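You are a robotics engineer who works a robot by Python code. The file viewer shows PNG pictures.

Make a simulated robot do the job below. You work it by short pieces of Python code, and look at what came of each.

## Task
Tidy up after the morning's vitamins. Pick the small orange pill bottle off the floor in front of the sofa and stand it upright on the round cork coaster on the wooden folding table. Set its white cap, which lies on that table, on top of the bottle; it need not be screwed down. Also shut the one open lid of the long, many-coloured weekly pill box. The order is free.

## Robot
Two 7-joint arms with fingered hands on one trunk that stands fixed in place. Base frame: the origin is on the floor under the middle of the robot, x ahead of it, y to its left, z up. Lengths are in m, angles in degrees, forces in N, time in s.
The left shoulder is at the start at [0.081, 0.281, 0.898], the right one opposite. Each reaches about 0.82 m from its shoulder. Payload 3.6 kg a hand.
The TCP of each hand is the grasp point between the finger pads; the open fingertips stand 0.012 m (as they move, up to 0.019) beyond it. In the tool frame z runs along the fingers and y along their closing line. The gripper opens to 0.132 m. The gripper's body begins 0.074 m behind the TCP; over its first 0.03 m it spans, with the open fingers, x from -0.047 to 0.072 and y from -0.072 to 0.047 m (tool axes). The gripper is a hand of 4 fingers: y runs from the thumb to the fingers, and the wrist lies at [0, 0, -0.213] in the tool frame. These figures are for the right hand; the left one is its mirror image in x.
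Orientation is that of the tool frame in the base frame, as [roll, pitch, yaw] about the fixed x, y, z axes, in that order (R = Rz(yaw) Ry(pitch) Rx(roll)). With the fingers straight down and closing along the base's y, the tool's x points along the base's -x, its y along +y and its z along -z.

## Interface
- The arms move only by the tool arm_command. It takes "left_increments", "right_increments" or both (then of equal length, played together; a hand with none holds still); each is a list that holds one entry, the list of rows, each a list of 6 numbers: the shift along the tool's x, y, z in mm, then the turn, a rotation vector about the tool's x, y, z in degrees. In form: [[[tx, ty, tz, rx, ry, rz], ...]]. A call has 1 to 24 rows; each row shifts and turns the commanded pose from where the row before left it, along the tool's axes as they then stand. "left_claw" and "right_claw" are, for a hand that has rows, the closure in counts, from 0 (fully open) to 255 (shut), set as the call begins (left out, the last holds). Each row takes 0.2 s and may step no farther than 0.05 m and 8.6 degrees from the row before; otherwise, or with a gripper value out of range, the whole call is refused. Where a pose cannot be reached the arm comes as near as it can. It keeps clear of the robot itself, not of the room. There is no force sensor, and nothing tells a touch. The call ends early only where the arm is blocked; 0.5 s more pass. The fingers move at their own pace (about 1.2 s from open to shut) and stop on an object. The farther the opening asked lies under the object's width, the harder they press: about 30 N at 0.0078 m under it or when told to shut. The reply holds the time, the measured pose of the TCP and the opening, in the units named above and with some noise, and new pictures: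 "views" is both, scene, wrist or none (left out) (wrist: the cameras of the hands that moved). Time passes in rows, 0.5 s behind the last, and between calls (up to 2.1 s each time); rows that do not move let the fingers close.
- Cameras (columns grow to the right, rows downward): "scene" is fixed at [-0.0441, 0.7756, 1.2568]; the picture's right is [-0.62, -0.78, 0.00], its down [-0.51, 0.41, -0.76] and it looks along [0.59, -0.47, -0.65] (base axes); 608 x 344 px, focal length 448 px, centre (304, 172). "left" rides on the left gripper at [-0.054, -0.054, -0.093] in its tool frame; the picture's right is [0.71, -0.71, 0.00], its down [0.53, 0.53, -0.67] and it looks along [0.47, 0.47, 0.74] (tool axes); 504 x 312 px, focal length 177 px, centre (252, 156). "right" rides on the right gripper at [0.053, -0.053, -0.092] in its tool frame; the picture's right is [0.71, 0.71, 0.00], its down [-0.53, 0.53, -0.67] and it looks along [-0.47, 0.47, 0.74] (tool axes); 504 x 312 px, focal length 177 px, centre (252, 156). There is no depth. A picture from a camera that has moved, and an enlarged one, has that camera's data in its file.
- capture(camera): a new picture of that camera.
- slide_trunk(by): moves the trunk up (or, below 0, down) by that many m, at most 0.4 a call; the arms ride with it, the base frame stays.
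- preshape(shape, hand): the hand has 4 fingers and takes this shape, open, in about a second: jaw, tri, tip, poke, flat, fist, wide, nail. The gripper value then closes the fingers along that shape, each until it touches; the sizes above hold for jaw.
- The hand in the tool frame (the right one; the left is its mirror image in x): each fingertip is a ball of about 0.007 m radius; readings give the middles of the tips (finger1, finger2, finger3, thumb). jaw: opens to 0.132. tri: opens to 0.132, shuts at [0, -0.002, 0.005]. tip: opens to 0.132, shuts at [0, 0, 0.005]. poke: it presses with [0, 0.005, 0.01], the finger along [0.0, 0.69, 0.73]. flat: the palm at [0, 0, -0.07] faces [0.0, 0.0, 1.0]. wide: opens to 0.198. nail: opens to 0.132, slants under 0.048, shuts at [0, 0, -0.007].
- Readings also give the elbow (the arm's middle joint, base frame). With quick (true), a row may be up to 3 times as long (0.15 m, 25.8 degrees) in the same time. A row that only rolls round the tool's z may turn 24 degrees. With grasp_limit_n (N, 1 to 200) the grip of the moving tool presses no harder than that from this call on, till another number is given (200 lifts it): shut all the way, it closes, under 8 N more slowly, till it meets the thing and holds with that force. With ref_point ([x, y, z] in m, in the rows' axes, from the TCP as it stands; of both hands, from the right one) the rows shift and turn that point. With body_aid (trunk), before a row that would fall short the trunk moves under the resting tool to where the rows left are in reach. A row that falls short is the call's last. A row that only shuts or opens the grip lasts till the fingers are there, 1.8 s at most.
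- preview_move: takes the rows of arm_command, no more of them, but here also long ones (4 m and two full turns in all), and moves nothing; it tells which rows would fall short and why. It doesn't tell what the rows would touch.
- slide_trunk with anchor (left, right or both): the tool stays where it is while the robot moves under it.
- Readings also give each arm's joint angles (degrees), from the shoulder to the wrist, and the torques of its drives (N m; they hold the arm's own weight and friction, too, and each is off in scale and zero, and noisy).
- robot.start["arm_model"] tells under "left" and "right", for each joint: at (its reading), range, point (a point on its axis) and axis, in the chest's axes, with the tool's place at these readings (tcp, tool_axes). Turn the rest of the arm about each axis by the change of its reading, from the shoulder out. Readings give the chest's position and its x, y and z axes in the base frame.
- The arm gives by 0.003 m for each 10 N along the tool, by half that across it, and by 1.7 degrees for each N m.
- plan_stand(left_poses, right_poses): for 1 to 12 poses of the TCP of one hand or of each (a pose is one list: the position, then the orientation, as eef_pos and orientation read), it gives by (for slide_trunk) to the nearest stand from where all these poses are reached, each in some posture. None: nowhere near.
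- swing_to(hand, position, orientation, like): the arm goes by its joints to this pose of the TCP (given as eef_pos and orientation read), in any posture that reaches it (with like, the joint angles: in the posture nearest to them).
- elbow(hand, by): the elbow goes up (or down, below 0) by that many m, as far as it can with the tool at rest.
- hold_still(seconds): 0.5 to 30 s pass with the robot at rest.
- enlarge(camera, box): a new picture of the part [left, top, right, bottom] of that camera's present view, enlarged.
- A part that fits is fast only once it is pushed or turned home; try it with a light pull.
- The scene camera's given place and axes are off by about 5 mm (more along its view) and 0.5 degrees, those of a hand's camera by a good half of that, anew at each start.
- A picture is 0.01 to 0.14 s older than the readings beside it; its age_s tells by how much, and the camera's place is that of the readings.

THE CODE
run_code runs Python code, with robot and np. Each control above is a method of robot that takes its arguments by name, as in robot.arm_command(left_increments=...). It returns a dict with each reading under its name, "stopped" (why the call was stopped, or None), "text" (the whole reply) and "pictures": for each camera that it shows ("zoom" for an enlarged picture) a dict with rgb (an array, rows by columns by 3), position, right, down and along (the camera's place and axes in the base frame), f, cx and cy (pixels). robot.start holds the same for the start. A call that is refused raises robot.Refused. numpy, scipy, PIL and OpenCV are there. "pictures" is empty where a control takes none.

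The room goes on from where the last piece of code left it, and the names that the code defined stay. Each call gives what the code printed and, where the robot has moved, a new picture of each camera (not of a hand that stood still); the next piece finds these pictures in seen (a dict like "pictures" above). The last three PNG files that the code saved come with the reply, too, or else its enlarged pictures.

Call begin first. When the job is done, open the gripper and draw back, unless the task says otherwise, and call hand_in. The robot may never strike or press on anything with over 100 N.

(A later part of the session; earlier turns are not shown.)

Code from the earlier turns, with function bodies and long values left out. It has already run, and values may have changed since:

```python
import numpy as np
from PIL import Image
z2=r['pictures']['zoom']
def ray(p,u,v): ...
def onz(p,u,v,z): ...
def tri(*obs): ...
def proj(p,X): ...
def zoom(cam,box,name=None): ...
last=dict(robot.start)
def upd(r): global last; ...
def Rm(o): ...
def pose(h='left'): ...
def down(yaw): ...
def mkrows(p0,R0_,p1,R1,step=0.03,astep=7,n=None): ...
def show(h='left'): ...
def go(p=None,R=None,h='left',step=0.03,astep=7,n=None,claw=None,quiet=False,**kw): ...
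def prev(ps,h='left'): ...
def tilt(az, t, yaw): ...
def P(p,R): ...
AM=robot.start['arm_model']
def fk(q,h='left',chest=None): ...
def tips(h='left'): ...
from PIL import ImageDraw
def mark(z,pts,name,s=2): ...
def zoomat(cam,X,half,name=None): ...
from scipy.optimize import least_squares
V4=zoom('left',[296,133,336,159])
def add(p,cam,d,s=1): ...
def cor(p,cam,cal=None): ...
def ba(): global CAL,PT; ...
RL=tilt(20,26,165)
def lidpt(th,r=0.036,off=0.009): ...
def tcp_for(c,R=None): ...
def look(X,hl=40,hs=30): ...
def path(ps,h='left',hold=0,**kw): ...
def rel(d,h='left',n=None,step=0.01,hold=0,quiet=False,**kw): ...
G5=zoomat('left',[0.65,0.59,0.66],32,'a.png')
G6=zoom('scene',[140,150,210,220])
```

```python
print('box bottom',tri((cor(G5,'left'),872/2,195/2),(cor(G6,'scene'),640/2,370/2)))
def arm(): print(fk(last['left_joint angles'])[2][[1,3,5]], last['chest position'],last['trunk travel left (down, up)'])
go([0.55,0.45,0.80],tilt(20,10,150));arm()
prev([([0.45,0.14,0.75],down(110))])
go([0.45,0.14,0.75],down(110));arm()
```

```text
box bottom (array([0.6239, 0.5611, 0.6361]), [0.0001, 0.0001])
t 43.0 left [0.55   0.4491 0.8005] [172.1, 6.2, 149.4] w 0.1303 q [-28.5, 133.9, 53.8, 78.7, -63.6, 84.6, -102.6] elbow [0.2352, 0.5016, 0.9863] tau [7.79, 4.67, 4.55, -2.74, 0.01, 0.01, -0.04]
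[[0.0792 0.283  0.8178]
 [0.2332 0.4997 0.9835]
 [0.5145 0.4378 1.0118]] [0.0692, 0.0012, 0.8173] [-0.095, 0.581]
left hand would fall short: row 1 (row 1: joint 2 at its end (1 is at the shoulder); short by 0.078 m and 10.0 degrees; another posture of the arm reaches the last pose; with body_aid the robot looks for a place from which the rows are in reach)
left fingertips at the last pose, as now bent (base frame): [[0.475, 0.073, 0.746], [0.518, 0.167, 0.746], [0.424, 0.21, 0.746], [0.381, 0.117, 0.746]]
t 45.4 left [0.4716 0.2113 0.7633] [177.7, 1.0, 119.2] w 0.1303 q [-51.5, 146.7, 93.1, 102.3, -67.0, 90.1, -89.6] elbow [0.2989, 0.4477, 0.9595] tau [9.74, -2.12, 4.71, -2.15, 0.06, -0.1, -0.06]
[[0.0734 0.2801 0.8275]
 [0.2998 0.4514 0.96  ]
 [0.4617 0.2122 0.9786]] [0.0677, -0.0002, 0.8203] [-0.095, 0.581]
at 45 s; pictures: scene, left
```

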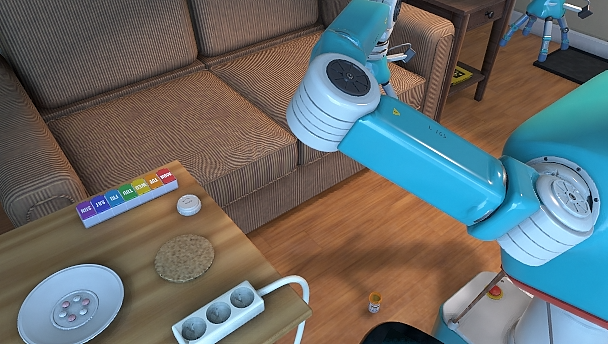

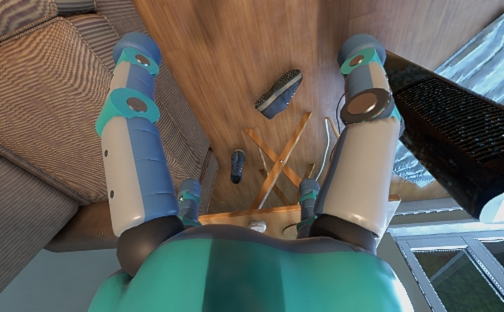

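```python
def ik(p,R,q0,h='left',chest=None,w=1e-4,elb=None):
    rg=np.array(AM[h]['range'])
    def f(q):
        pp,RR,pts=fk(q,h,chest)
        r=np.r_[(pp-p),0.2*(RR*R.inv()).as_rotvec(),w*np.radians(q-np.array(q0))]
        if elb is not None:r=np.r_[r,0.003*(pts[3]-elb)]
        return r
    s=least_squares(f,np.clip(q0,rg[:,0]+3,rg[:,1]-3),bounds=(rg[:,0]+2,rg[:,1]-2))
    return s.x,np.linalg.norm(s.fun[:6])
rng=np.random.default_rng(0);rg=np.array(AM['left']['range'])
tgt=np.array([0.42,0.2,0.72])
for yaw in(135,180):
  seen_=[]
  for i in range(14):
    q0=rng.uniform(rg[:,0],rg[:,1]);q0[1]=rng.uniform(20,80)
    q,e=ik(tgt,down(yaw),q0,elb=np.array([0.3,0.42,0.95]))
    k=tuple(np.round(q/15))
    if e<0.002 and k not in seen_: seen_.append(k);print(yaw,q.round(0),fk(q)[2][3])
```

```text
135 [134.  73. -98. 125. 114. -77. 118.] [0.3129 0.4638 0.9846]
135 [129.  73. -93. 125. -67.  80. -61.] [0.3177 0.4679 0.9717]
135 [-49. 145.  86. 115. 115. -81. 114.] [0.2924 0.4578 0.9641]
135 [121.  73. -83. 125. -69.  85. -59.] [0.326  0.4733 0.9484]
135 [123.  73. -85. 125. 111. -84. 121.] [0.3244 0.4723 0.9531]
135 [-54. 145.  92. 115. 113. -84. 115.] [0.297  0.4613 0.9513]
135 [119.  73. -80. 125. -70.  86. -58.] [0.3281 0.4743 0.9423]
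180 [120.  73. -81. 125. 111. -86. 167.] [0.3272 0.4739 0.9449]
180 [-48. 145.  85. 115. 115. -81. 159.] [0.2918 0.4574 0.9654]
180 [129.  73. -92. 125. -67.  80. -15.] [0.3179 0.4682 0.9709]
180 [127.  73. -90. 125. -68.  81. -15.] [0.32   0.4697 0.9653]
at 45 s; pictures: none, as the robot has not moved
```

```python
qa=np.array(last['left_joint angles'])
tgt=np.array([0.46,0.2,0.78])
qb,e=ik(tgt,down(135),[121,60,-83,115,-69,85,-59],elb=np.array([0.34,0.42,0.96]));print(qb,e)
for s in np.linspace(0,1,11):
    p,R,pts=fk(qa+(qb-qa)*s);print(round(s,1),p,'elbow',pts[3],'wrist',pts[5],R.apply([0,0,1]))
```

```text
[124.4021  70.1785 -78.3239 111.0548 -64.8127  93.875  -65.9997] 4.566003846884564e-07
0.0 [0.4714 0.2129 0.7659] elbow [0.2998 0.4514 0.96  ] wrist [0.4617 0.2122 0.9786] [ 0.0461  0.0034 -0.9989]
0.1 [0.4796 0.2861 0.8058] elbow [0.2522 0.4752 0.9946] wrist [0.4478 0.2629 1.015 ] [ 0.1498  0.1091 -0.9827]
0.2 [0.4727 0.3546 0.8361] elbow [0.2038 0.5027 1.0035] wrist [0.4283 0.3243 1.0421] [ 0.2087  0.1425 -0.9676]
0.3 [0.4587 0.408  0.8458] elbow [0.1657 0.5309 0.9889] wrist [0.4082 0.3857 1.0514] [ 0.2376  0.1045 -0.9657]
0.4 [0.4492 0.4369 0.8342] elbow [0.147  0.5553 0.9576] wrist [0.3969 0.435  1.0405] [ 0.2461  0.0087 -0.9692]
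0.5 [0.4508 0.4356 0.8104] elbow [0.1521 0.5715 0.9202] wrist [0.4017 0.4606 1.016 ] [ 0.2308 -0.1175 -0.9659]
0.6 [0.4615 0.4046 0.787 ] elbow [0.1798 0.5755 0.8886] wrist [0.4224 0.4547 0.9902] [ 0.1838 -0.2352 -0.9544]
0.7 [0.4729 0.3518 0.7726] elbow [0.2232 0.5653 0.8732] wrist [0.4499 0.4164 0.9741] [ 0.1084 -0.3033 -0.9467]
0.8 [0.4767 0.2904 0.7687] elbow [0.2712 0.5405 0.8802] wrist [0.4707 0.3522 0.9724] [ 0.0282 -0.2901 -0.9566]
0.9 [0.4707 0.2357 0.772 ] elbow [0.3115 0.5035 0.911 ] wrist [0.4747 0.275  0.9812] [-0.0185 -0.1846 -0.9826]
1.0 [0.46 0.2  0.78] elbow [0.3328 0.458  0.961 ] wrist [0.4601 0.2    0.9929] [-0.  0. -1.]
at 45 s; pictures: none, as the robot has not moved
```

```python
r=upd(robot.swing_to(hand='left',position=[0.46,0.2,0.78],orientation=[180,0,135],like=[float(x) for x in qb]));show();arm()
prev([([0.43,0.115,0.6],down(135)),([0.43,0.115,0.4],down(135)),([0.43,0.115,0.2],down(135))])
```

```text
t 51.7 left [0.4597 0.1989 0.7798] [-179.8, 0.0, 135.2] w 0.1303 q [116.1, 68.5, -71.3, 111.2, -68.3, 96.2, -64.3] elbow [0.3422, 0.4604, 0.9524] tau [10.4, 3.09, 5.02, -1.82, -0.03, -0.07, -0.05]
[[0.1077 0.274  0.8503]
 [0.339  0.4595 0.9517]
 [0.46   0.2    0.9941]] [0.0638, -0.0, 0.8336] [-0.095, 0.581]
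every row is in reach
left fingertips at the last pose, as now bent (base frame): [[0.483, 0.066, 0.195], [0.483, 0.169, 0.195], [0.38, 0.169, 0.195], [0.38, 0.066, 0.195]]
at 52 s; pictures: scene, left
```

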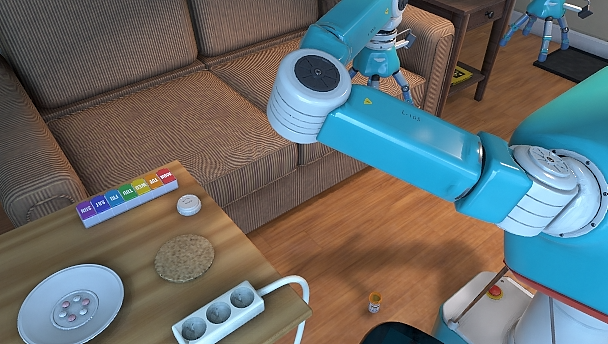

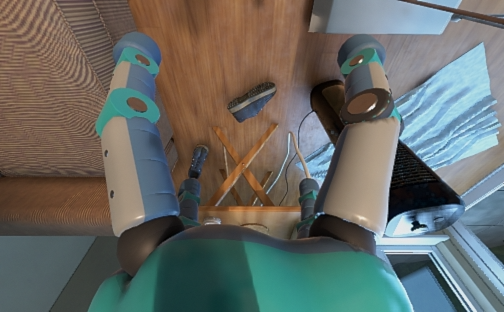

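```python
for z in (0.68,0.58,0.50,0.42):
    go([0.43,0.10,z],down(135));arm()
    e=last['left_elbow']
    if e[1]>0.42 and e[2]<0.85: print('elbow wide');break
```

```text
t 53.3 left [0.4308 0.1027 0.679 ] [-180.0, 0.0, 134.7] w 0.1303 q [111.7, 51.7, -76.0, 116.2, -78.8, 86.6, -46.6] elbow [0.3896, 0.3889, 0.9054] tau [11.32, 4.17, 5.48, -0.79, 0.03, -0.09, -0.05]
[[0.1108 0.2731 0.8421]
 [0.3954 0.3879 0.9053]
 [0.4308 0.1009 0.8944]] [0.0665, -0.0013, 0.8274] [-0.104, 0.572]
t 54.5 left [0.4294 0.1003 0.5795] [179.5, -0.2, 135.2] w 0.1303 q [104.0, 48.0, -82.3, 117.2, -91.2, 80.7, -43.0] elbow [0.4098, 0.3829, 0.8448] tau [12.19, 4.44, 5.24, 0.05, -0.03, -0.05, -0.02]
[[0.1135 0.2754 0.829 ]
 [0.4074 0.383  0.8435]
 [0.4286 0.0986 0.7944]] [0.069, 0.0002, 0.8175] [-0.097, 0.579]
t 55.5 left [0.4294 0.0975 0.5006] [-179.8, 0.2, 134.7] w 0.1303 q [96.6, 44.0, -88.5, 113.1, -101.3, 74.1, -43.7] elbow [0.4094, 0.3782, 0.7959] tau [11.74, 4.48, 4.88, 0.61, -0.11, -0.12, 0.02]
[[0.1126 0.2764 0.8278]
 [0.4082 0.3759 0.7979]
 [0.429  0.0995 0.7145]] [0.0684, 0.0005, 0.8187] [-0.097, 0.579]
t 56.4 left [0.4303 0.1007 0.421 ] [-179.8, -0.1, 135.3] w 0.1303 q [89.0, 39.4, -92.9, 105.4, -109.6, 68.7, -44.7] elbow [0.4037, 0.3656, 0.7489] tau [11.86, 4.0, 4.81, 1.31, -0.09, -0.08, 0.06]
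[[0.112  0.2772 0.8254]
 [0.4024 0.3661 0.7484]
 [0.4302 0.1012 0.6352]] [0.0685, 0.0005, 0.8187] [-0.097, 0.579]
at 56 s; pictures: scene, left
```

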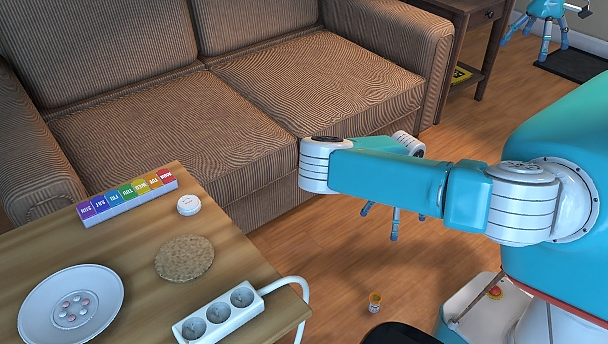

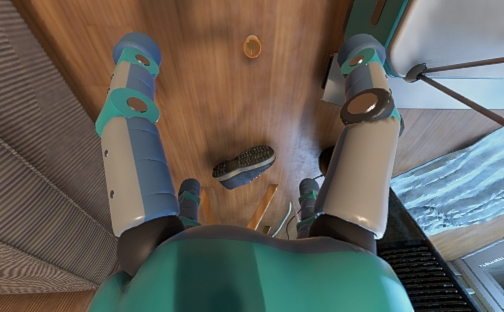

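```python
sc=cor(seen['scene'],'scene')
print([onz(sc,u,v,0.68) for u,v in((362,342),(375,327),(395,321),(420,329),(445,343))])
W1=zoomat('left',[0.425,0.114,0.05],25)
go([0.427,0.11,0.30],down(135));arm()
upd(robot.slide_trunk(by=-0.05));show();show('right');arm();print(last['chest axes'])
```

```text
[array([0.14  , 0.5187, 0.68  ]), array([0.1449, 0.4889, 0.68  ]), array([0.134 , 0.4601, 0.68  ]), array([0.1039, 0.4417, 0.68  ]), array([0.0691, 0.4309, 0.68  ])]
t 57.8 left [0.4265 0.1103 0.2982] [179.8, 0.0, 135.0] w 0.1303 q [77.8, 31.6, -98.1, 88.2, -118.3, 58.7, -50.2] elbow [0.3795, 0.3444, 0.6749] tau [10.84, 3.89, 3.92, 1.42, -0.08, -0.08, -0.05]
[[0.1103 0.2784 0.822 ]
 [0.3792 0.3464 0.6762]
 [0.4264 0.1111 0.5145]] [0.0685, 0.0005, 0.8187] [-0.097, 0.579]
t 59.0 left [0.4276 0.1093 0.2505] [-180.0, 0.0, 135.0] w 0.1303 q [76.9, 34.0, -91.7, 91.6, -123.3, 64.1, -50.2] elbow [0.3817, 0.3564, 0.603] tau [10.59, 2.7, 4.03, 1.49, 0.02, -0.11, -0.05]
t 59.0 right [ 0.4201 -0.3284  0.7177] [-179.9, -0.3, 135.0] w 0.1319 q [81.7, 85.5, -22.0, 122.6, 112.1, -114.6, 18.8] elbow [0.2801, -0.5473, 0.8033] tau [8.29, 4.13, 2.9, -1.08, 0.12, 0.06, -0.15]
[[0.126  0.2789 0.7682]
 [0.3809 0.3592 0.6048]
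 [0.4281 0.1106 0.4643]] [0.0842, 0.0009, 0.7686] [-0.047, 0.629]
[[0.9176, 0.0, -0.3976], [0.0, 1.0, 0.0], [0.3976, 0.0, 0.9176]]
at 59 s; pictures: scene, right, left, 180_zoom.png
```

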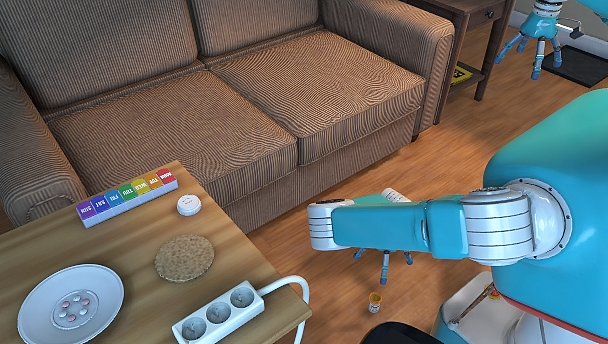

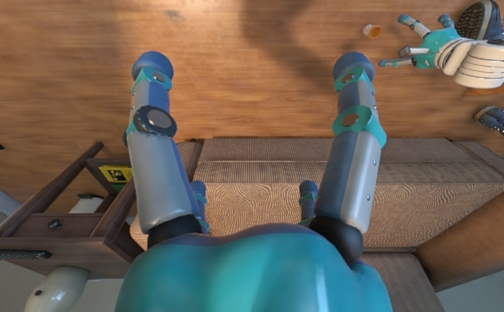

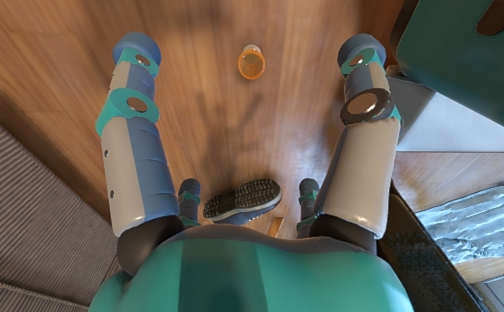

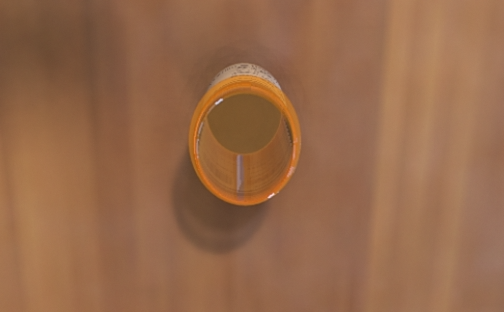

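```python
upd(robot.slide_trunk(by=-0.04));show();arm();print(last['chest axes'])
go([0.426,0.113,0.14],down(135),step=0.02);arm()
W2=zoomat('left',[0.425,0.114,0.04],40,'a.png')
W3=zoomat('scene',[0.425,0.114,0.06],30,'b.png')
W4=zoomat('right',[0.425,0.114,0.06],26,'c.png')
prev([([0.426,0.113,0.04],down(135)),([0.426,0.113,0.025],down(135))])
```

```text
t 60.2 left [0.4277 0.1094 0.2098] [-180.0, -0.1, 135.0] w 0.1303 q [76.5, 35.5, -87.4, 94.3, -127.0, 67.8, -50.1] elbow [0.3809, 0.3667, 0.5491] tau [9.92, 2.52, 3.84, 1.9, 0.01, -0.1, -0.05]
[[0.1387 0.2775 0.7277]
 [0.3815 0.3654 0.5502]
 [0.4274 0.1085 0.4251]] [0.0971, -0.0005, 0.731] [-0.007, 0.669]
[[0.8879, 0.0, -0.4601], [0.0, 1.0, 0.0001], [0.4601, -0.0001, 0.8879]]
t 61.5 left [0.4252 0.1124 0.1384] [-180.0, 0.2, 135.0] w 0.1303 q [71.5, 29.7, -89.6, 79.8, -129.9, 59.1, -54.9] elbow [0.3612, 0.3458, 0.5182] tau [9.48, 3.0, 3.46, 1.94, -0.08, -0.07, -0.01]
[[0.1374 0.278  0.7264]
 [0.3615 0.3445 0.5178]
 [0.4254 0.1139 0.355 ]] [0.097, -0.0005, 0.731] [-0.007, 0.669]
every row is in reach
left fingertips at the last pose, as now bent (base frame): [[0.478, 0.062, 0.021], [0.479, 0.166, 0.021], [0.375, 0.166, 0.021], [0.375, 0.062, 0.021]]
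at 62 s; pictures: scene, right, left, a.png, b.png, c.png
```

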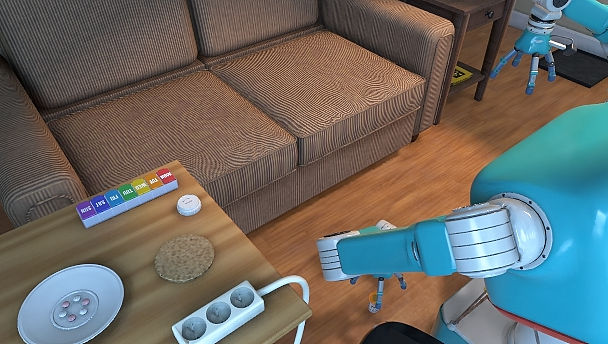

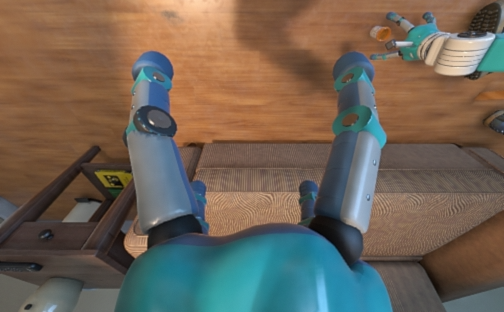

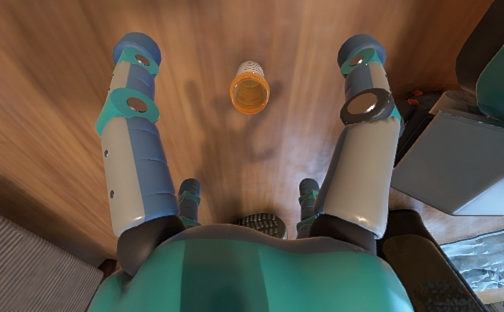

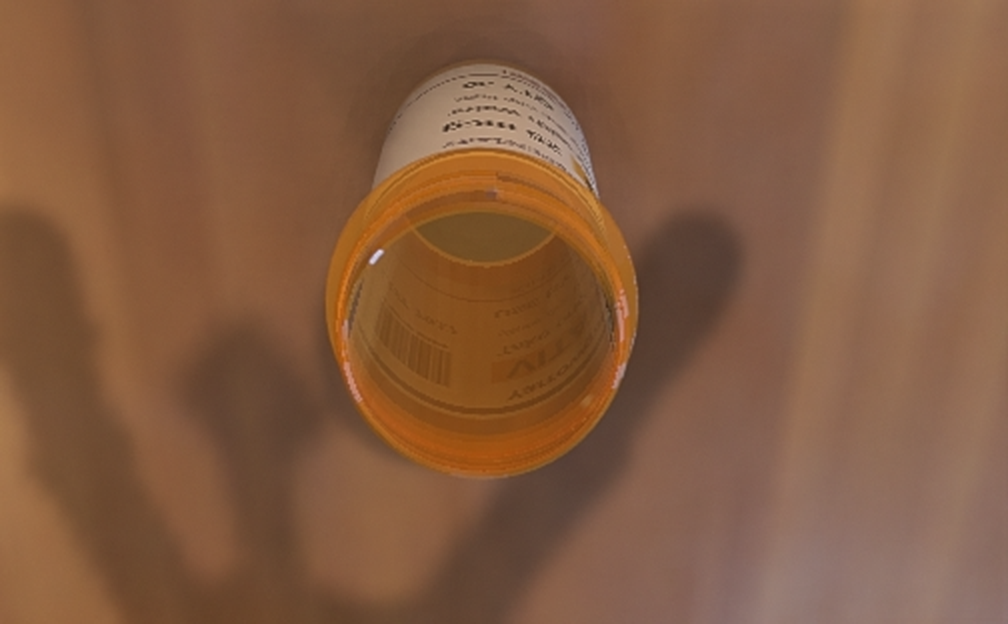

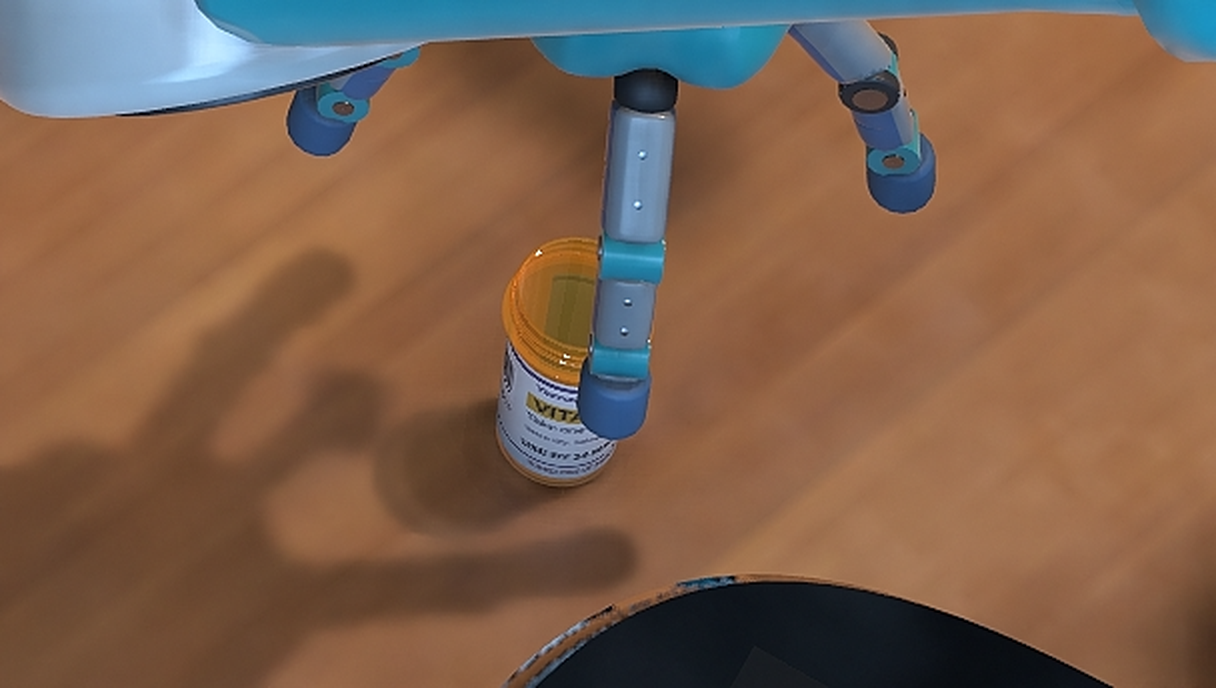

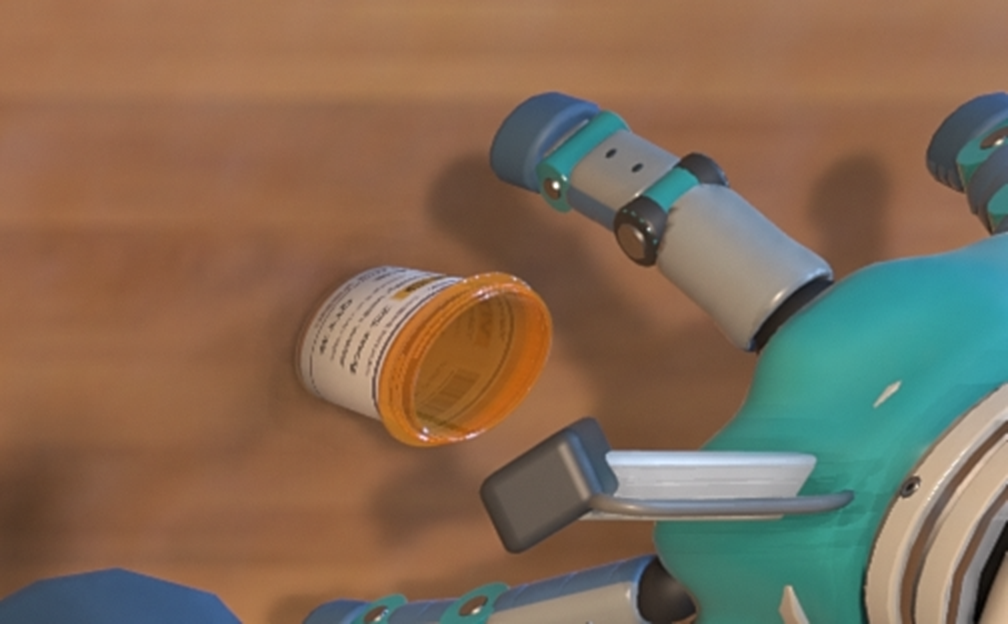

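```python
def circ(c,r,n=40): return [np.array(c)+r*np.array([np.cos(a),np.sin(a),0]) for a in np.linspace(0,2*np.pi,n,endpoint=False)]
w2=cor(W2,'left');w1=cor(W1,'left')
def rres(p,uv,c,r,s=1): return [np.linalg.norm(onz(p,u/s,v/s,c[2])[:2]-c[:2])-r for u,v in uv]
def f(x):
    cx,cy,rb,h,rt,hf,rf=x
    return np.array(rres(w2,[(490,61),(430,80),(400,111),(550,80),(575,115)],np.array([cx,cy,0.001]),rb,2)
      +rres(w2,[(484,477),(400,447),(570,447),(343,360),(627,360),(484,197)],np.array([cx,cy,h]),rt,2)
      +rres(w2,[(326,295),(637,295),(484,149),(400,176),(570,180)],np.array([cx,cy,hf]),rf,2))
s=least_squares(f,[0.425,0.114,0.016,0.065,0.017,0.055,0.02]);print(s.x,s.fun*1000)
cx,cy,rb,h,rt,hf,rf=s.x
def over(z,cs,name,s=2):
    im=Image.fromarray(z['rgb']).resize((z['rgb'].shape[1]*s,z['rgb'].shape[0]*s),Image.LANCZOS);d=ImageDraw.Draw(im)
    for c,r in cs:
        for X in circ(c,r):
            u,v=proj(z,X)*s;d.ellipse([u-1.5,v-1.5,u+1.5,v+1.5],fill=(0,255,0))
    im.save(name)
cs=[([cx,cy,0.001],rb),([cx,cy,h],rt),([cx,cy,hf],rf)]
over(w2,cs,'a.png');over(cor(z2,'scene'),cs,'b.png');over(cor(V4,'left'),cs,'c.png')
```

```text
[0.4247 0.1091 0.0162 0.0668 0.0177 0.0578 0.02  ] [-0.1198 -0.1774  0.0785  0.3457 -0.1269  0.2414 -0.2328 -0.0885 -0.1605
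  0.2535 -0.0131  0.2968 -0.2741  0.2861 -0.1017 -0.2072]
at 62 s; pictures: a.png, b.png, c.png
```

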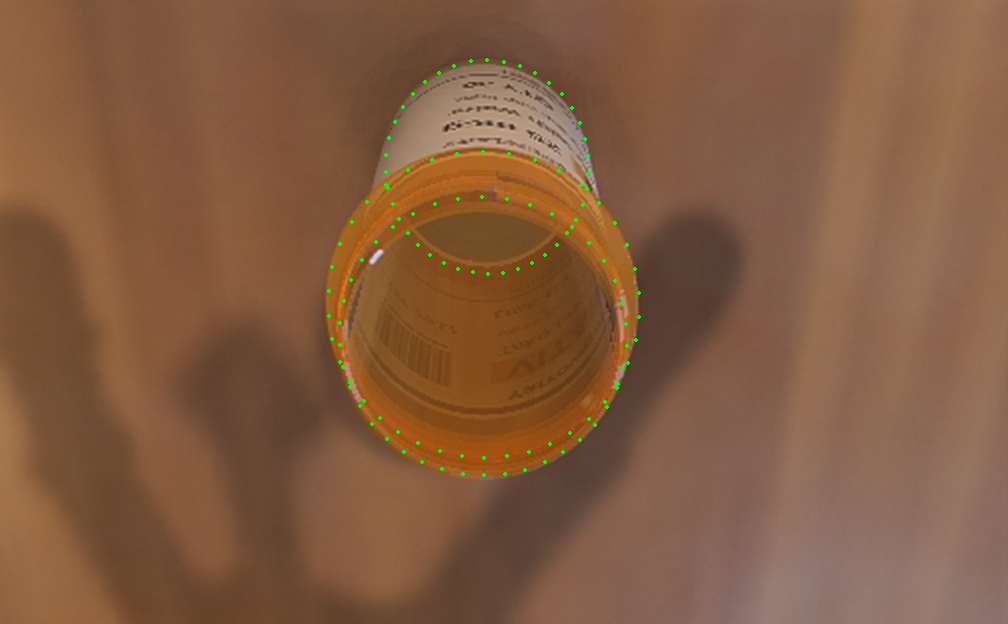

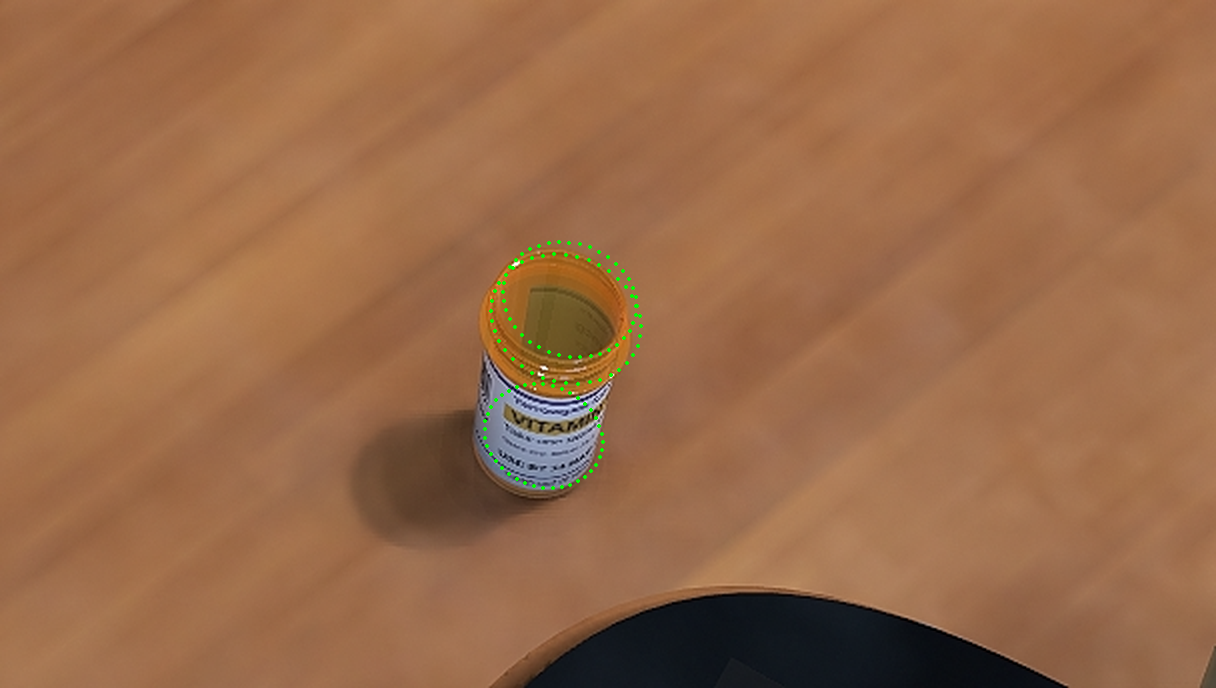

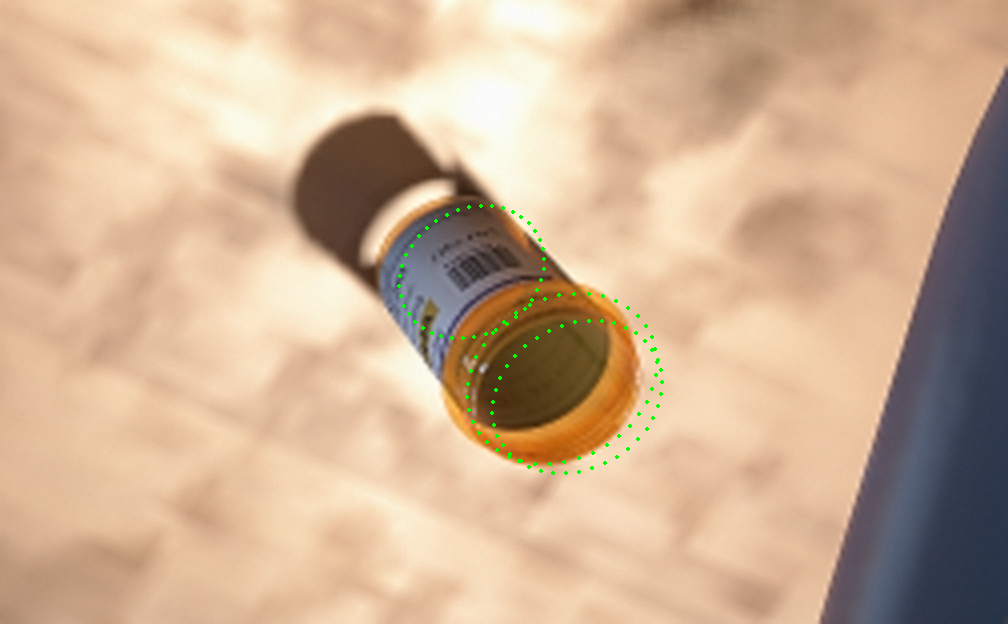

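```python
go([0.425,0.110,0.105],down(135),step=0.02)
W5=zoomat('left',[0.425,0.11,0.04],48);over(cor(W5,'left'),cs,'a.png')
go([0.425,0.110,0.105],down(215),step=0.02,astep=8)
W6=zoomat('left',[0.425,0.11,0.04],48);over(cor(W6,'left'),cs,'b.png');arm()
```

```text
t 62.4 left [0.4253 0.1102 0.1066] [-180.0, 0.2, 135.0] w 0.1303 q [69.4, 25.2, -90.3, 70.4, -129.7, 54.8, -58.3] elbow [0.35, 0.3257, 0.5002] tau [9.86, 2.38, 3.19, 1.97, -0.1, -0.04, 0.04]
t 64.9 left [0.426  0.1095 0.1038] [180.0, -0.2, -145.1] w 0.1303 q [58.2, 22.8, -70.9, 69.5, -140.7, 64.0, 10.5] elbow [0.3068, 0.3294, 0.467] tau [8.24, 0.92, 3.08, 2.52, -0.1, 0.05, 0.02]
[[0.1337 0.2792 0.7238]
 [0.3062 0.3286 0.4669]
 [0.4256 0.1097 0.3199]] [0.0969, -0.0005, 0.731] [-0.007, 0.669]
at 65 s; pictures: scene, left, a.png, b.png
```

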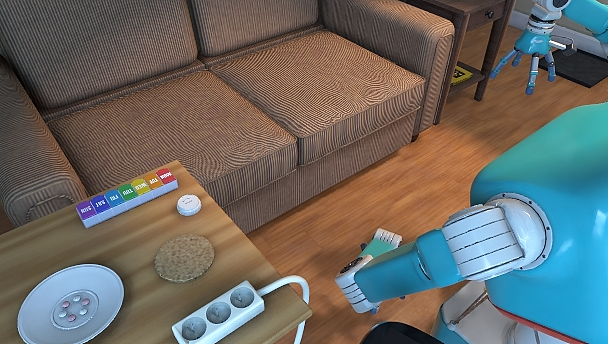

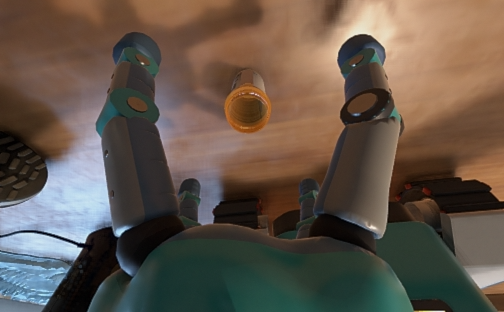

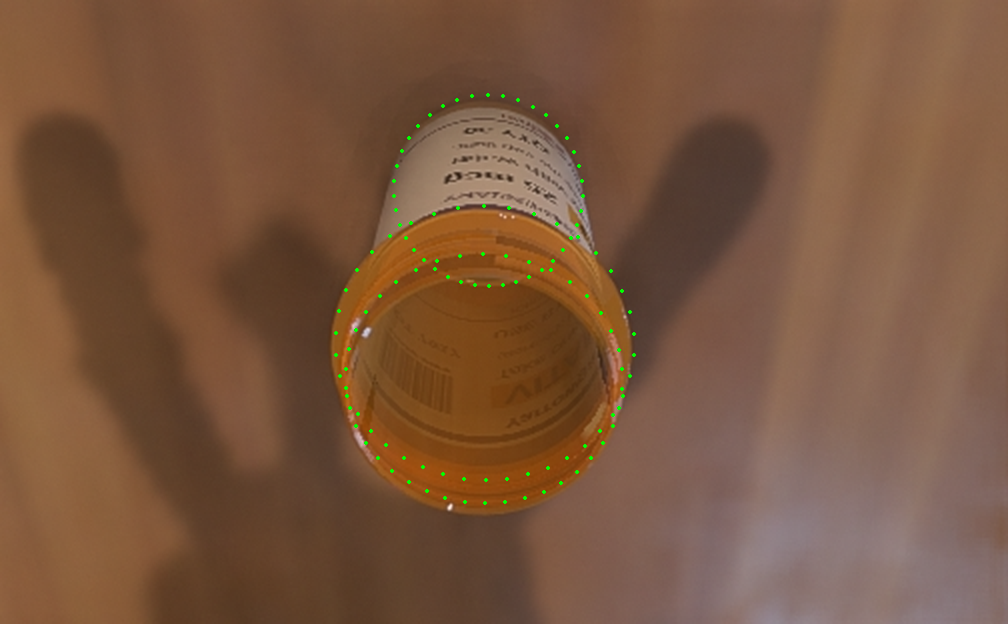

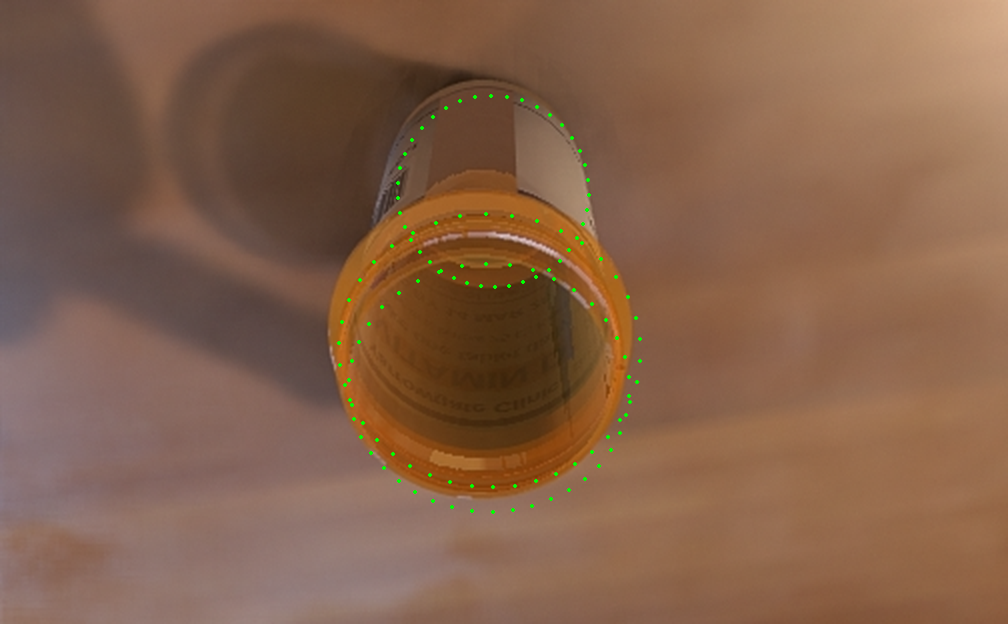

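```python
BC=np.array([0.4255,0.109])
go([*BC,0.105],down(135),astep=8)
go([*BC,0.046],down(135),step=0.012,claw=60)
go([*BC,0.045],down(135),n=2)
r=rel([0,0,0],n=1,hold=2,left_claw=150);print(last['left_fingertips'])
W7=zoomat('left',[*BC,0.04],80);over(cor(W7,'left'),cs,'a.png')
W8=zoomat('right',[*BC,0.05],26,'b.png')
```

```text
t 67.3 left [0.4244 0.1102 0.1067] [179.6, -0.4, 134.7] w 0.1303 q [69.9, 24.7, -91.0, 69.9, -129.3, 55.1, -58.3] elbow [0.351, 0.3222, 0.5028] tau [9.36, 1.63, 3.16, 1.64, 0.06, -0.06, 0.01]
t 68.9 left [0.4256 0.1093 0.0475] [-179.8, 0.4, 135.2] w 0.0971 q [65.7, 15.1, -91.1, 48.3, -125.8, 45.1, -68.4] elbow [0.3265, 0.2778, 0.4723] tau [9.17, 0.2, 2.16, 1.03, -0.06, -0.08, -0.02]
t 69.8 left [0.4256 0.1076 0.0421] [-179.8, 0.0, 135.2] w 0.0993 q [65.5, 13.7, -90.8, 45.5, -124.5, 44.9, -70.4] elbow [0.3211, 0.2691, 0.4747] tau [8.77, -0.17, 2.46, 1.11, 0.09, -0.1, -0.05]
t 71.5 left [0.4253 0.1075 0.042 ] [-179.8, -0.1, 135.1] w 0.0554 q [65.5, 13.7, -90.8, 45.5, -124.5, 44.9, -70.3] elbow [0.3211, 0.2691, 0.4747] tau [9.3, 0.52, 2.18, 1.2, -0.02, -0.02, 0.01]
[[-0.034, 0.0004, 0.0054], [0.0003, 0.0343, 0.005], [0.0329, 0.0001, 0.0047], [0.0003, -0.034, 0.0054]]
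at 72 s; pictures: scene, left, a.png, b.png
```

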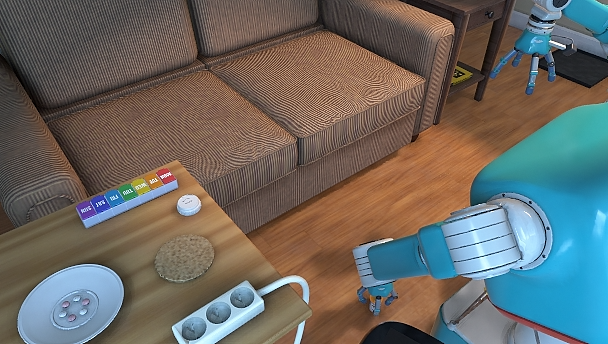

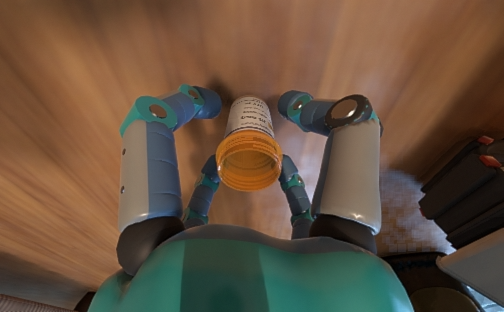

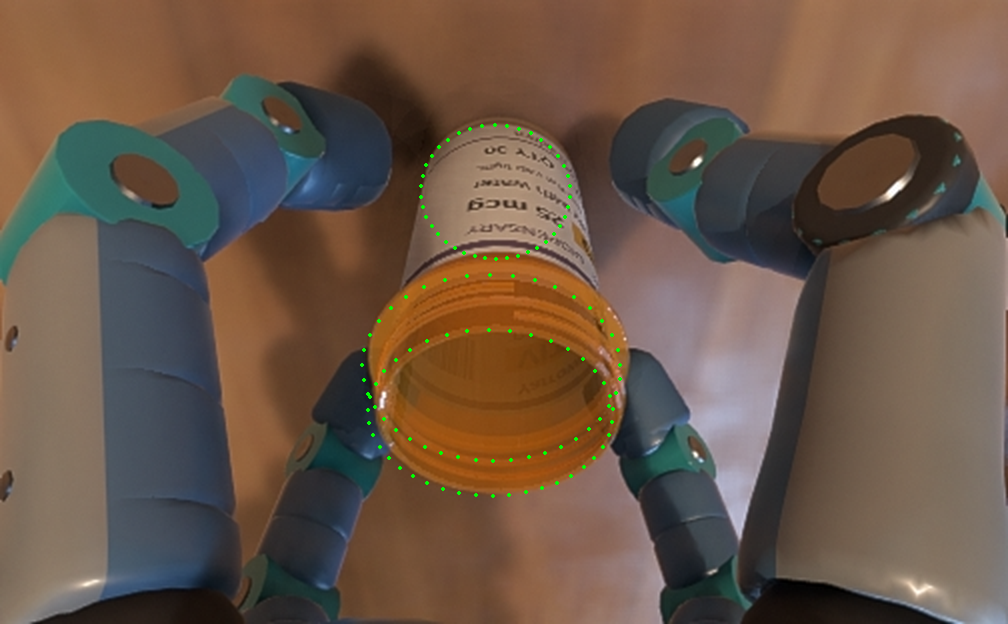

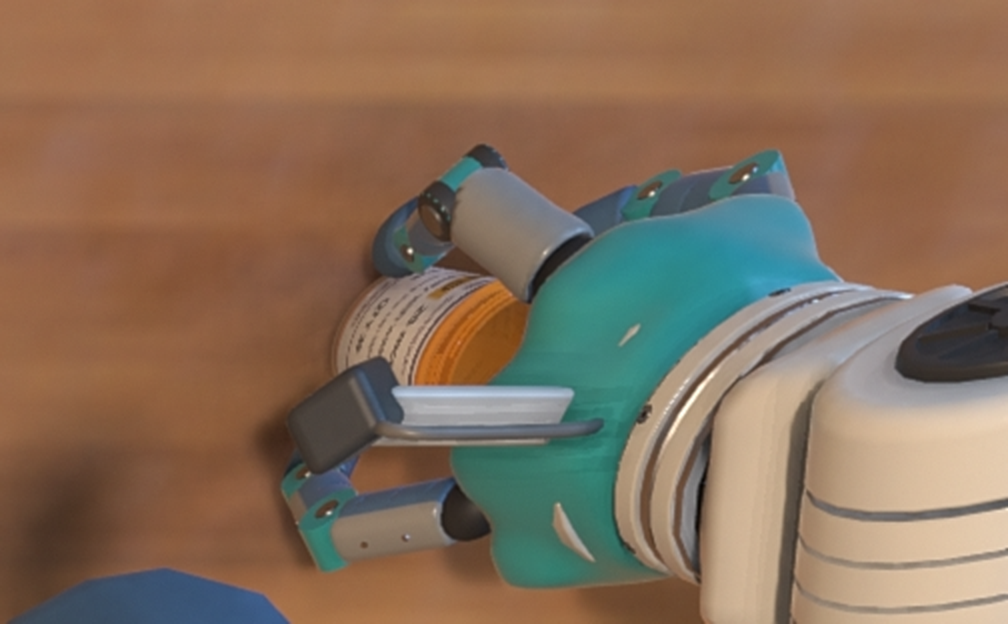

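```python
r=rel([0,0,0],n=1,hold=1,left_claw=200,grasp_limit_n=7);print(last['left_fingertips'])
r=rel([0,0,0],n=1,hold=2,left_claw=255,grasp_limit_n=10);print(last['left_fingertips'])
PG=pose()[0].copy();RG=pose()[1]
W9=zoomat('left',[*BC,0.04],80);over(cor(W9,'left'),cs,'a.png')
rel([0,0,0.03],step=0.006);print(last['left_fingertips'])
W10=zoom('left',[123,60,381,220]);mark(W10,[],'b.png')
W11=zoomat('scene',[*BC,0.06],26,'c.png')
```

```text
t 72.7 left [0.4253 0.1074 0.042 ] [-179.8, -0.1, 135.1] w 0.0326 q [65.5, 13.7, -90.8, 45.5, -124.5, 44.9, -70.3] elbow [0.3211, 0.2691, 0.4747] tau [9.17, 0.34, 2.23, 1.14, -0.02, -0.01, -0.02]
[[-0.0213, -0.0007, 0.0051], [0.0, 0.0212, 0.0044], [0.0219, 0.0, 0.0032], [0.0002, -0.0218, 0.0054]]
t 73.5 left [0.4253 0.1074 0.042 ] [-179.8, -0.1, 135.1] w 0.0328 q [65.5, 13.7, -90.8, 45.5, -124.5, 44.9, -70.3] elbow [0.3211, 0.2691, 0.4747] tau [9.21, 0.49, 2.26, 1.2, -0.01, -0.02, -0.01]
[[-0.0213, -0.0007, 0.0051], [0.0001, 0.02, 0.004], [0.0213, -0.0003, 0.0044], [0.0002, -0.0218, 0.0054]]
t 74.8 left [0.4265 0.1096 0.0722] [-179.8, -0.1, 135.0] w 0.0328 q [67.7, 19.6, -91.2, 58.3, -127.3, 49.6, -63.6] elbow [0.3375, 0.2995, 0.4887] tau [9.47, 0.79, 2.89, 1.27, 0.07, -0.04, -0.05]
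[[-0.0213, -0.0007, 0.0051], [0.0001, 0.02, 0.004], [0.0213, -0.0003, 0.0044], [0.0002, -0.0218, 0.0054]]
at 75 s; pictures: scene, left, a.png, b.png, c.png
```

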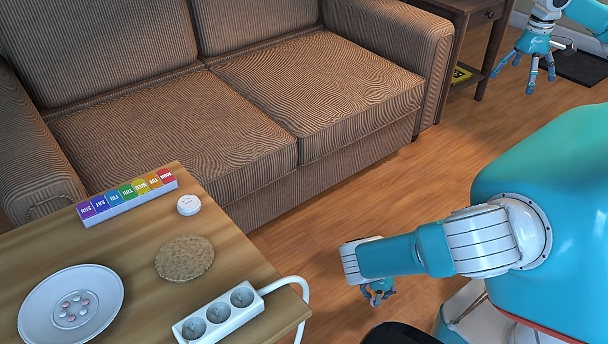

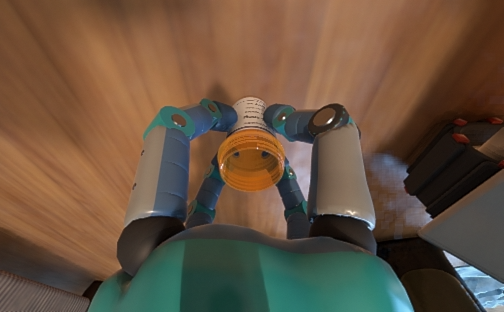

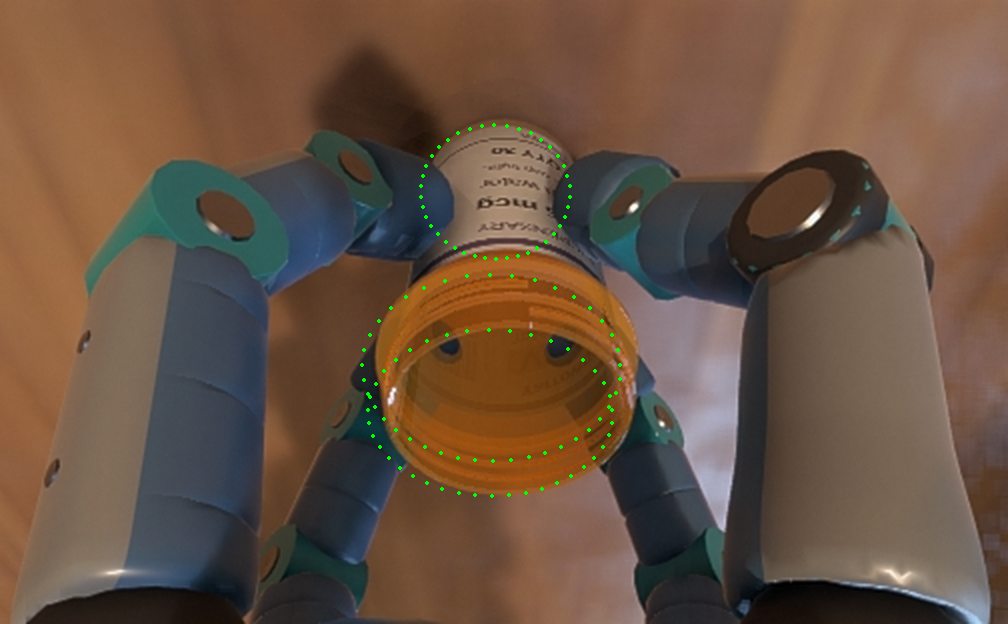

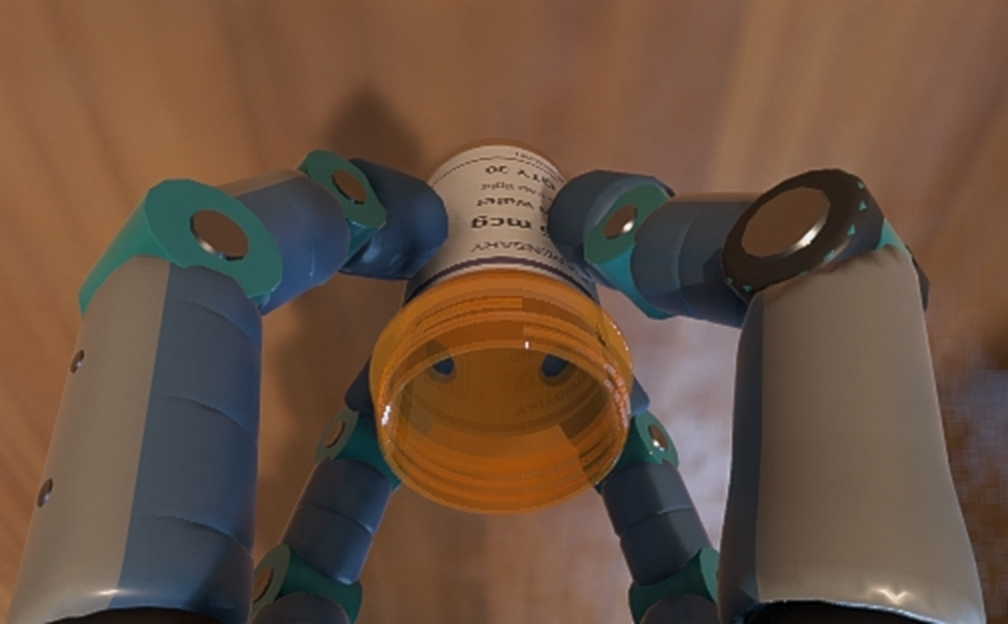

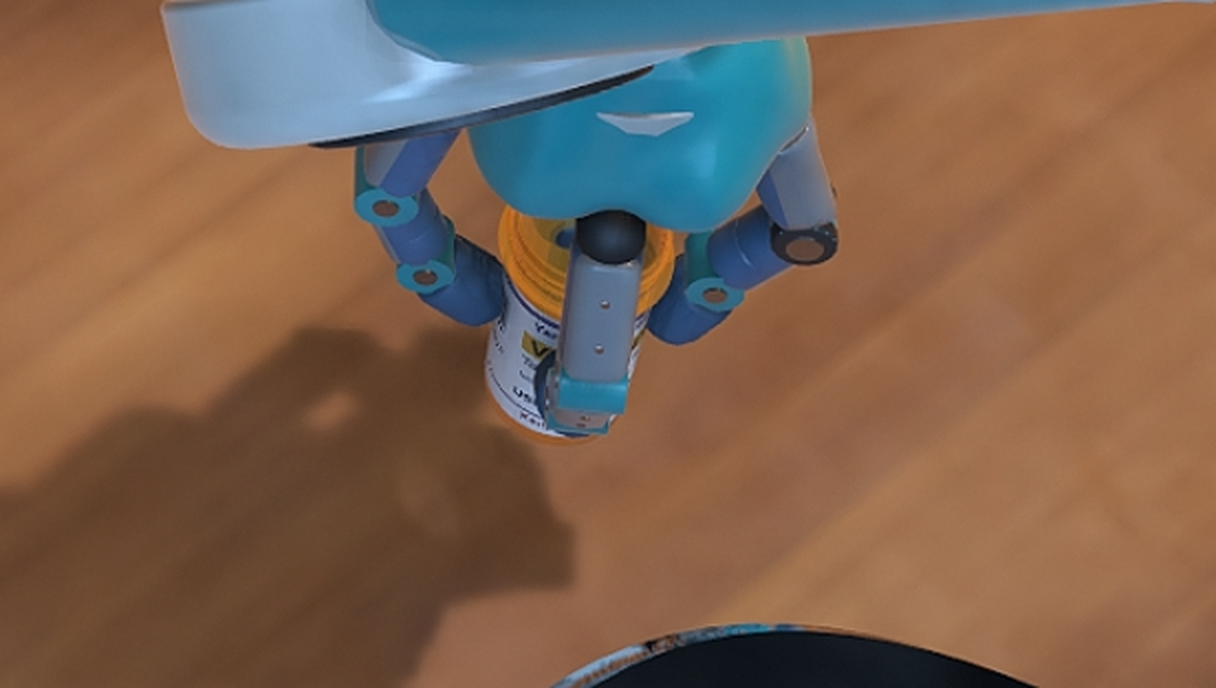

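```python
go([0.428,0.105,0.20],down(135),step=0.025);arm()
upd(robot.slide_trunk(by=0.09));show();arm()
for z in (0.40,0.5,0.6,0.7):
    go([0.44,0.10,z],down(135),step=0.025);
    e=last['left_elbow']
    if e[1]>0.42 and e[2]<0.85: print('elbow wide');break
arm()
```

```text
t 76.4 left [0.4278 0.1052 0.2004] [179.7, -0.1, 135.2] w 0.0328 q [75.9, 34.0, -87.5, 92.1, -128.0, 67.5, -50.2] elbow [0.3786, 0.3582, 0.5408] tau [10.01, 2.36, 4.09, 1.87, 0.07, -0.05, -0.06]
[[0.1392 0.2788 0.726 ]
 [0.3799 0.3601 0.5427]
 [0.4275 0.105  0.4144]] [0.0978, 0.0007, 0.7296] [-0.007, 0.669]
t 78.0 left [0.4267 0.1028 0.2891] [179.7, -0.2, 135.0] w 0.0328 q [70.5, 29.6, -89.1, 84.9, -123.5, 64.4, -54.8] elbow [0.3564, 0.3448, 0.6458] tau [11.3, 3.17, 4.24, 1.98, -0.09, 0.09, 0.04]
[[0.1079 0.2776 0.8218]
 [0.3577 0.345  0.6452]
 [0.4258 0.1011 0.505 ]] [0.0675, -0.001, 0.8205] [-0.097, 0.579]
t 79.5 left [0.4426 0.1016 0.402 ] [-179.9, 0.0, 135.2] w 0.0327 q [79.3, 37.7, -83.3, 100.5, -115.0, 74.7, -51.4] elbow [0.3843, 0.3696, 0.7048] tau [11.88, 3.26, 4.99, 1.25, 0.06, 0.0, -0.07]
t 80.9 left [0.4383 0.0995 0.5001] [-179.9, 0.1, 134.9] w 0.0327 q [87.1, 42.9, -77.2, 111.1, -105.7, 83.2, -47.9] elbow [0.3969, 0.3845, 0.753] tau [11.84, 3.43, 5.22, 0.87, -0.04, -0.09, 0.0]
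t 82.1 left [0.4386 0.0997 0.5996] [-179.9, 0.2, 134.9] w 0.0327 q [95.8, 46.3, -69.4, 115.3, -93.5, 91.1, -46.0] elbow [0.399, 0.3865, 0.8086] tau [11.88, 4.64, 5.41, 0.29, 0.06, 0.03, -0.01]
t 83.7 left [0.4413 0.101  0.7009] [179.8, -0.3, 135.3] w 0.0327 q [105.5, 48.1, -61.8, 112.5, -80.7, 99.7, -46.0] elbow [0.403, 0.3785, 0.8627] tau [12.3, 3.6, 4.92, -0.9, 0.05, 0.07, 0.03]
[[0.112  0.274  0.8328]
 [0.405  0.3799 0.8659]
 [0.4404 0.0972 0.9171]] [0.0675, -0.001, 0.8206] [-0.097, 0.579]
at 84 s; pictures: scene, right, left
```

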